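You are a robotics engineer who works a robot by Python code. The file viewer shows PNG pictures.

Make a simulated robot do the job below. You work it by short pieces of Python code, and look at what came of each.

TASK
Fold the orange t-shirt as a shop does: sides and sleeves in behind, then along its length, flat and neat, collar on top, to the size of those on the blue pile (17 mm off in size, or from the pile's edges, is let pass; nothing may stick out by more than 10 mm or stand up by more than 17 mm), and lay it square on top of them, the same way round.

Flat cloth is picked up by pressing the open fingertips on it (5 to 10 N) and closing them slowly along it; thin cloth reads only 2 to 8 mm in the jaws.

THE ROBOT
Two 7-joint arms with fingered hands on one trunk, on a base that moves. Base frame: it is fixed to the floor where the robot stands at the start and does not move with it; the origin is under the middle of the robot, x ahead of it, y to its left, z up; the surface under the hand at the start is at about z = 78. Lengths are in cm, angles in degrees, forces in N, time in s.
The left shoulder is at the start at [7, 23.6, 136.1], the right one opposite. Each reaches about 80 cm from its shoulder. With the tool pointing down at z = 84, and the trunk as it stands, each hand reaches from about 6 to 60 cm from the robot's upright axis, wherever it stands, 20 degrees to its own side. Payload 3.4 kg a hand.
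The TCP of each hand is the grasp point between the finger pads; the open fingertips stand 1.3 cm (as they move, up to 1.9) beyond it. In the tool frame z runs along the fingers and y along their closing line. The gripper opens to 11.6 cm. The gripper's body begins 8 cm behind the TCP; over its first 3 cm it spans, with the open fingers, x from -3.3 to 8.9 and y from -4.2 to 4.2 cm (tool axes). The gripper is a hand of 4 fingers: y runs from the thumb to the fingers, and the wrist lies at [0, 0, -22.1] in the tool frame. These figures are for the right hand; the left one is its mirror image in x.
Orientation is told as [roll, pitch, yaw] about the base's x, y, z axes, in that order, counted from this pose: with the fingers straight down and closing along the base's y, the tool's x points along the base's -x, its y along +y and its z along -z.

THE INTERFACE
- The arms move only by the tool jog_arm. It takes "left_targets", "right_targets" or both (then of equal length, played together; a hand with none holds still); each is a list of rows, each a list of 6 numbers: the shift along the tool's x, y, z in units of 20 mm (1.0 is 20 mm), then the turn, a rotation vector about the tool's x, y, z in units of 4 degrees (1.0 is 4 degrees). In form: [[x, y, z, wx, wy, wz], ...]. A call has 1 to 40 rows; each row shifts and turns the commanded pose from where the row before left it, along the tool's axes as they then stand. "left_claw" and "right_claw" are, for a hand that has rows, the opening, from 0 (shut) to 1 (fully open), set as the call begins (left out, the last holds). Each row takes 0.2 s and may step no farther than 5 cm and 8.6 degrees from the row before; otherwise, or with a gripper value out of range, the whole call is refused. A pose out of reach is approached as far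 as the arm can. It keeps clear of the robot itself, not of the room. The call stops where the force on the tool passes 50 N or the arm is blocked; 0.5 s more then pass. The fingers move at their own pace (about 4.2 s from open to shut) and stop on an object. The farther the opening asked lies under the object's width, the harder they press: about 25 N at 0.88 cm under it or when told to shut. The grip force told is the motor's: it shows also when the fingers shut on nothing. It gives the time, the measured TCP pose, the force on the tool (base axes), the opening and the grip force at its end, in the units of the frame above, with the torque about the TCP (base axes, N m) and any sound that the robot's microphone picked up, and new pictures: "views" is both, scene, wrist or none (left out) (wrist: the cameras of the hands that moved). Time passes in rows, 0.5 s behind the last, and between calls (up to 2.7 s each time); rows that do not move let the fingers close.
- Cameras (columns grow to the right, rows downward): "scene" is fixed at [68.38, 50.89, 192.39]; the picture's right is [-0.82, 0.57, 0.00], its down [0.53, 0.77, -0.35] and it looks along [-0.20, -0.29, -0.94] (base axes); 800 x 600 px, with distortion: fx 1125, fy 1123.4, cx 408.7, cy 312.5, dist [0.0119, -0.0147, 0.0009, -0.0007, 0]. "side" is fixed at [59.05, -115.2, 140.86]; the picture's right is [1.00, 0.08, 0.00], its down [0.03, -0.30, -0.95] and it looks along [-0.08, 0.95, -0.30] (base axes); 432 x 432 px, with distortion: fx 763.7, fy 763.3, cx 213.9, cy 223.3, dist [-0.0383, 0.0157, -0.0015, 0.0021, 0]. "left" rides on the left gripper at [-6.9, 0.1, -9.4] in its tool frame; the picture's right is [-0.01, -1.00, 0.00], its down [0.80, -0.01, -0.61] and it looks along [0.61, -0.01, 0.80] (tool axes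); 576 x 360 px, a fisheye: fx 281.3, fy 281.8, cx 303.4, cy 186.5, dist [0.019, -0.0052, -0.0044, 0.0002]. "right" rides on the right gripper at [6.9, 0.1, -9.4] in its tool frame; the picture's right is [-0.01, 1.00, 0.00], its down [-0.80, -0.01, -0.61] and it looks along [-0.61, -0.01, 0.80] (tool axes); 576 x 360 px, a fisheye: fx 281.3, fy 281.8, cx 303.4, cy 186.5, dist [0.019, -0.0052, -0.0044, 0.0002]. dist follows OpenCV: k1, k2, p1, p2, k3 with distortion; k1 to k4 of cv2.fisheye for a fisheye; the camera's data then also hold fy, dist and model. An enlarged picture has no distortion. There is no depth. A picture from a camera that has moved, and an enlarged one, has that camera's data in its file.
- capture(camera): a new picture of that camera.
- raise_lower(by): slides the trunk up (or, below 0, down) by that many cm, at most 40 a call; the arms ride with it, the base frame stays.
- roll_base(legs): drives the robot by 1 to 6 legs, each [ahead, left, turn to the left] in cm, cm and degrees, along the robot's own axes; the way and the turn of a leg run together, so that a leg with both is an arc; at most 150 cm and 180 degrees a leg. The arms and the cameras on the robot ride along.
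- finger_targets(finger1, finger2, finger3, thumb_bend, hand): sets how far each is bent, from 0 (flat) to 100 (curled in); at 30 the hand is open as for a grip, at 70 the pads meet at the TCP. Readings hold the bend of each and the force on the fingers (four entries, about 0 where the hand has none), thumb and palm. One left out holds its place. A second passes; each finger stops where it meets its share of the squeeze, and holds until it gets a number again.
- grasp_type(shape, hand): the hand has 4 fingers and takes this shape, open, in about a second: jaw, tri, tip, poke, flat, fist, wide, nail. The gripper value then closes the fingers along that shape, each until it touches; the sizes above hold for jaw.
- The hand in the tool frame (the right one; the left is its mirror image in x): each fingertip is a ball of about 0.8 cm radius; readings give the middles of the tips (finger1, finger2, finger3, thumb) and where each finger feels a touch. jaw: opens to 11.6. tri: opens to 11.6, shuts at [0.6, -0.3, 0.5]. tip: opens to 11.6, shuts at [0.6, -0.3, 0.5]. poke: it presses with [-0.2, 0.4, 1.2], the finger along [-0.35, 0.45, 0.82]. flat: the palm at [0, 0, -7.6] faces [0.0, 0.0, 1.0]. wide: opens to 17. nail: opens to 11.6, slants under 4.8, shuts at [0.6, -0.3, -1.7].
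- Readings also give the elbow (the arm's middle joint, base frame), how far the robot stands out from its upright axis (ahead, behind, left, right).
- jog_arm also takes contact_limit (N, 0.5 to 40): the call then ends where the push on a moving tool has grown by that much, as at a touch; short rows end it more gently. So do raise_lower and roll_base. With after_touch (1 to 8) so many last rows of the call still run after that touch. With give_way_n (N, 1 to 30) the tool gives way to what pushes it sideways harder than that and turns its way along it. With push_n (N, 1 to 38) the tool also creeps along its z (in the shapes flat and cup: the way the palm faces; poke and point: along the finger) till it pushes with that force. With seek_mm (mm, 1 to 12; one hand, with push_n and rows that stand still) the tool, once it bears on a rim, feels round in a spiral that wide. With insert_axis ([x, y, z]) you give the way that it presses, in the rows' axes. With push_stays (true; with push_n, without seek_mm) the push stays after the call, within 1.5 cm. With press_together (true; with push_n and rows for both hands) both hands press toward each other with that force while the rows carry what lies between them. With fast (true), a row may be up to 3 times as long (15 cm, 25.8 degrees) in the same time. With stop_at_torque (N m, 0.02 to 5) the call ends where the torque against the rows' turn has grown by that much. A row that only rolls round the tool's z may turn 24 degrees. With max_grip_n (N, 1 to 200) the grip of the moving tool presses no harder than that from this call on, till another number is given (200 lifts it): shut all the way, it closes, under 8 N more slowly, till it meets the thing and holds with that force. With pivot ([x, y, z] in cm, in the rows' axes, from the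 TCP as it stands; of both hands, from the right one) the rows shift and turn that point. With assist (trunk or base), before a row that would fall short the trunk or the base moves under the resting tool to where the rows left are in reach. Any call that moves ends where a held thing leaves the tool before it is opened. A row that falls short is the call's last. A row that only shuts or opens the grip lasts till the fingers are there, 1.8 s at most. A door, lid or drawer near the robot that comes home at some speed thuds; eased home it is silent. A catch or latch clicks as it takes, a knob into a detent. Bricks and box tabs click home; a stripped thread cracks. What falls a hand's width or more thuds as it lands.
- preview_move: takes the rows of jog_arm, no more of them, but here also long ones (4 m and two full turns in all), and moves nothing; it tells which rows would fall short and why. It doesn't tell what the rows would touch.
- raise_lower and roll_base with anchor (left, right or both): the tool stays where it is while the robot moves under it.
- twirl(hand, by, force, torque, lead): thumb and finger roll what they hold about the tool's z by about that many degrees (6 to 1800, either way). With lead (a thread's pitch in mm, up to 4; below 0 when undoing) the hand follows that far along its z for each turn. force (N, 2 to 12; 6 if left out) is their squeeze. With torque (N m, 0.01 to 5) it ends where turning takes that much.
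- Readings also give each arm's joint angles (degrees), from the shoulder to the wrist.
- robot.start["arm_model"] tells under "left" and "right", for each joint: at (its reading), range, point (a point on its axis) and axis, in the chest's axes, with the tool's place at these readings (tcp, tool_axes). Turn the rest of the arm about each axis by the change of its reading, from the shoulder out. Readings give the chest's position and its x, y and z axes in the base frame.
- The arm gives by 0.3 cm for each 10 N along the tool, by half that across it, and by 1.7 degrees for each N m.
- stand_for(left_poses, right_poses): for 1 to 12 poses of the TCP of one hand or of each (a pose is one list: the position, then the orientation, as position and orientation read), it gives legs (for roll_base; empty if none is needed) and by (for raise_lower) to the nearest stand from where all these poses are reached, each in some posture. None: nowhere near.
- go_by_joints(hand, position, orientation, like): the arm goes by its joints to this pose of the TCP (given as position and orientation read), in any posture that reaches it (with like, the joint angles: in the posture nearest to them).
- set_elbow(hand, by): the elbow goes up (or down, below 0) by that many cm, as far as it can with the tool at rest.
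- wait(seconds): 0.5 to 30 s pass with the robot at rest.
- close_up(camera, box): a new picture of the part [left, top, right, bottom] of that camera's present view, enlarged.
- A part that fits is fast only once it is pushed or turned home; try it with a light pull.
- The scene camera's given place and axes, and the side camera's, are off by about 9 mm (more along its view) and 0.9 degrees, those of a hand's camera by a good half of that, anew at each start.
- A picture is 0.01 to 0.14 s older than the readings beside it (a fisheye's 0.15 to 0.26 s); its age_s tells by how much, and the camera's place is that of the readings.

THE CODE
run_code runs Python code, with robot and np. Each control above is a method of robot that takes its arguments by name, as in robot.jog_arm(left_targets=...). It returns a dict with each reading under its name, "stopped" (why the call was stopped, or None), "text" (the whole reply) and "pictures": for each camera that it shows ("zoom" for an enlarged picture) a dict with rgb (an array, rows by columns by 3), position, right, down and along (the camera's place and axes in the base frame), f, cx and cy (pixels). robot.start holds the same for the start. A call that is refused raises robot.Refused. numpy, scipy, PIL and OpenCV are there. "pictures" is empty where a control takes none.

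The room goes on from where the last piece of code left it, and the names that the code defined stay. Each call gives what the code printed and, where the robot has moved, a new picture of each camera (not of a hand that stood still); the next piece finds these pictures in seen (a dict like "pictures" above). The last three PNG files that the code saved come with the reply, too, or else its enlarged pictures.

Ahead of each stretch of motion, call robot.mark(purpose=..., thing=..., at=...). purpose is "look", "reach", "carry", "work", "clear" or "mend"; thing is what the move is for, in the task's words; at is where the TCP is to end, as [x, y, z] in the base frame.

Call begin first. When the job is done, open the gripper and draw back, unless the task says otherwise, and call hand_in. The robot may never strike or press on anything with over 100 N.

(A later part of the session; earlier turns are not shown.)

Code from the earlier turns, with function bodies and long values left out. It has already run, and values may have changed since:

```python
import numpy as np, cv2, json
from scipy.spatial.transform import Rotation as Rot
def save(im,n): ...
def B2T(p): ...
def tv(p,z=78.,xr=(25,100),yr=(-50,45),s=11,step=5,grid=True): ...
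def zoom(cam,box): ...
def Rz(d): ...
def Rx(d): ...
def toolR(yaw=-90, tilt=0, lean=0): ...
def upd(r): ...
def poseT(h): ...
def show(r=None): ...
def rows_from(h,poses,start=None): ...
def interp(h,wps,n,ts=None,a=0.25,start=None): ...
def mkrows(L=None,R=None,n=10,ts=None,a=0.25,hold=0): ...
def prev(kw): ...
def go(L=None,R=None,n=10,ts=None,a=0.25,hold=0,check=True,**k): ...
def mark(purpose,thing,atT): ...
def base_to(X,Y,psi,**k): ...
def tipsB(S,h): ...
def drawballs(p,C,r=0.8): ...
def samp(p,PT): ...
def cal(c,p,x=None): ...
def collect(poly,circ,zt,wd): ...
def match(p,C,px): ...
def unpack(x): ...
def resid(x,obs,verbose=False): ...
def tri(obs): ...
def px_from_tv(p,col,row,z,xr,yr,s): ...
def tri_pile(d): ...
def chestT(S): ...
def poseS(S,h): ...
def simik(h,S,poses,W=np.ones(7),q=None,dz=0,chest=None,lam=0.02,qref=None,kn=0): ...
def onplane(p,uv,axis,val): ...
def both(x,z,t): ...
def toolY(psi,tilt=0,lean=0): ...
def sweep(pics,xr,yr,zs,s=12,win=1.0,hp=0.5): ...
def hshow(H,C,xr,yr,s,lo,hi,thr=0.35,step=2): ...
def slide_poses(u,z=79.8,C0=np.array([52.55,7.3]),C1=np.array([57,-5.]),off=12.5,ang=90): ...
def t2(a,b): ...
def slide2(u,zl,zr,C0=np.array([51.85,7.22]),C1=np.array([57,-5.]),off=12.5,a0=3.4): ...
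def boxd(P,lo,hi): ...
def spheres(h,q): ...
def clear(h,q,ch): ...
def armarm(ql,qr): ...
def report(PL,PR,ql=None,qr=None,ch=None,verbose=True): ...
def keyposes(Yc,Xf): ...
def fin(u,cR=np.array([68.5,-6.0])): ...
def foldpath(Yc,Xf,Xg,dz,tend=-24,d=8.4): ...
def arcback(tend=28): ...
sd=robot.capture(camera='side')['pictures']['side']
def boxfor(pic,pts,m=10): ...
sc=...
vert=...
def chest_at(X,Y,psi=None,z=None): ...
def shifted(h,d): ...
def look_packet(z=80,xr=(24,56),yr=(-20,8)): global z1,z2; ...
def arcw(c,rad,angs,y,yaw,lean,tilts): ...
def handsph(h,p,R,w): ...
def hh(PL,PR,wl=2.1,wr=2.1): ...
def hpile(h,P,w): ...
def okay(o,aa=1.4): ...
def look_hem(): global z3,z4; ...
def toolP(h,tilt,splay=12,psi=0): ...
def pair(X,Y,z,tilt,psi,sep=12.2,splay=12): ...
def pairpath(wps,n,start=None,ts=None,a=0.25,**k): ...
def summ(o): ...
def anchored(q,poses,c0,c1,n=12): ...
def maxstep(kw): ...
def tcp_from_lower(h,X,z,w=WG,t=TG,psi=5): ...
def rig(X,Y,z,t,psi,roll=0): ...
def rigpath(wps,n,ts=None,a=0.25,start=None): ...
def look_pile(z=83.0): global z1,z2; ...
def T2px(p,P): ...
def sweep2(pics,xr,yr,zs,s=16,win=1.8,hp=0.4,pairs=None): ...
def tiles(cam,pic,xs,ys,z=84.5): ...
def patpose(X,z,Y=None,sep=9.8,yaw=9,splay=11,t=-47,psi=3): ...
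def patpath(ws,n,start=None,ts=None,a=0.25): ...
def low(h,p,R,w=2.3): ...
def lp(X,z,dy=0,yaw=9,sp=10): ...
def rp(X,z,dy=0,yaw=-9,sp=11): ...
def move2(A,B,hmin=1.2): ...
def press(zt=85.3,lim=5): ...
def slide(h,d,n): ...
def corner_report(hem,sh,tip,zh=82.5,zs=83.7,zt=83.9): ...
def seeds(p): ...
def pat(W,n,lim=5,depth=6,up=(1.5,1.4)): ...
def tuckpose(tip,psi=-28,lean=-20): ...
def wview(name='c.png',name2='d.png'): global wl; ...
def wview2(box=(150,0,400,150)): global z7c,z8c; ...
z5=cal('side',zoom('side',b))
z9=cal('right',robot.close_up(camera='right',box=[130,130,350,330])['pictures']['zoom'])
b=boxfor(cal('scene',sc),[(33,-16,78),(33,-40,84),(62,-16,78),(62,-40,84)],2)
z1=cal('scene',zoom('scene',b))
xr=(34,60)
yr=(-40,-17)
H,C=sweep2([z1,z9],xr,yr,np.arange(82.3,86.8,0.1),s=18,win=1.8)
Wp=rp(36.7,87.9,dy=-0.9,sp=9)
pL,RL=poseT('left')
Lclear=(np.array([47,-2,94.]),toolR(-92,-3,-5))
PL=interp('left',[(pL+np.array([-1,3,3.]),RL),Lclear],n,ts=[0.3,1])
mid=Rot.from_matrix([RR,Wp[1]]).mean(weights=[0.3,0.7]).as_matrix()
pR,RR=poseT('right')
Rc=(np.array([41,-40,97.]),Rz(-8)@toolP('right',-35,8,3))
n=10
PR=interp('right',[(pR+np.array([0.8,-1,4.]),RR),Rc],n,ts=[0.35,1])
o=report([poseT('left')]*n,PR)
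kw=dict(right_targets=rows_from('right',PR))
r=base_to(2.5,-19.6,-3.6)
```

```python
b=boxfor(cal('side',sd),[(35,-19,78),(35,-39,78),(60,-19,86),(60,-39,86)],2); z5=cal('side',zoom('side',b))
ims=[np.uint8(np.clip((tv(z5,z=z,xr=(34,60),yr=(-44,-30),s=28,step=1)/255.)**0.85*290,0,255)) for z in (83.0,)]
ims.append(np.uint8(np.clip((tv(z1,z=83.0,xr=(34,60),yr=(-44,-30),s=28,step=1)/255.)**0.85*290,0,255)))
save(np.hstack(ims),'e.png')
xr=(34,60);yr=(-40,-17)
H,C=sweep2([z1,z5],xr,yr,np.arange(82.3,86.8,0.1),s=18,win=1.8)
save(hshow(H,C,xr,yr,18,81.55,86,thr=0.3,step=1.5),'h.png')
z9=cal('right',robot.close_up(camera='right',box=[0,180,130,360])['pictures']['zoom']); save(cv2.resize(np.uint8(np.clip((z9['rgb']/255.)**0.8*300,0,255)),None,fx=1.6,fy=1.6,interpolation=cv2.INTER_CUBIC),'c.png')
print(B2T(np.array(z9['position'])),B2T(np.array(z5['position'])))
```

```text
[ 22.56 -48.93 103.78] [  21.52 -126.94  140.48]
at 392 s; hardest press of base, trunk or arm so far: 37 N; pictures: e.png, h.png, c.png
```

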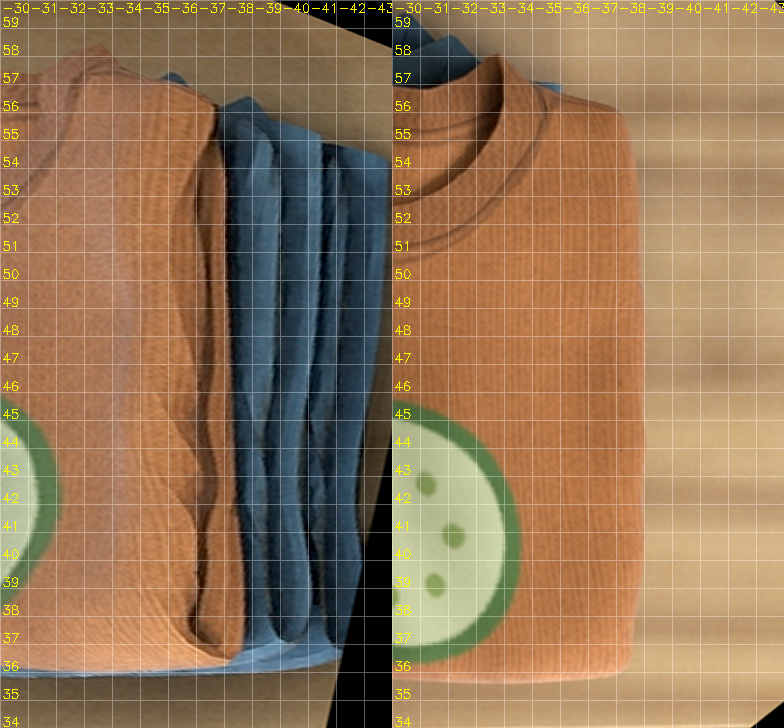

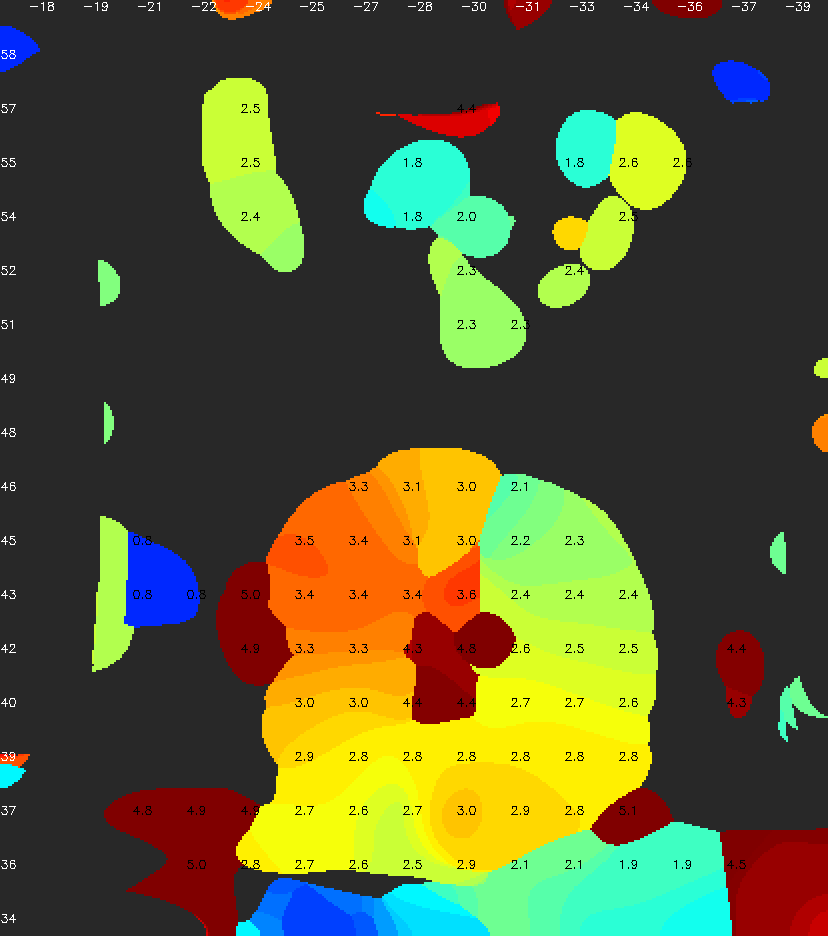

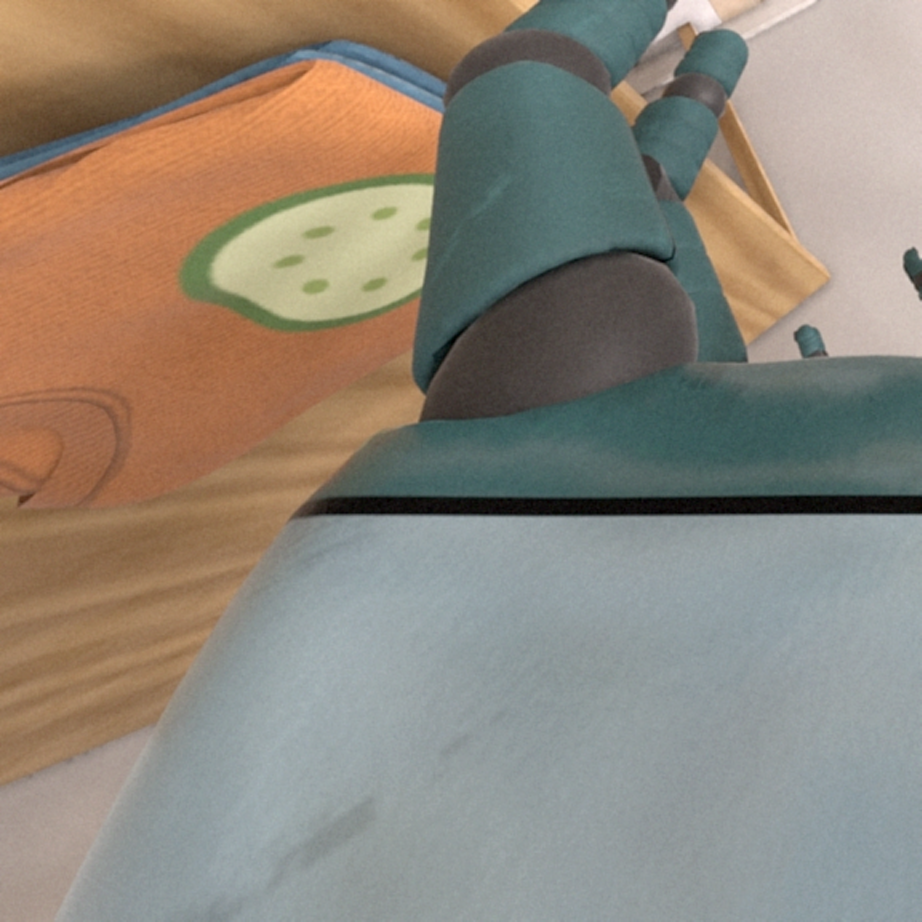

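Request:
hand_in()

```text
Handed in.
```

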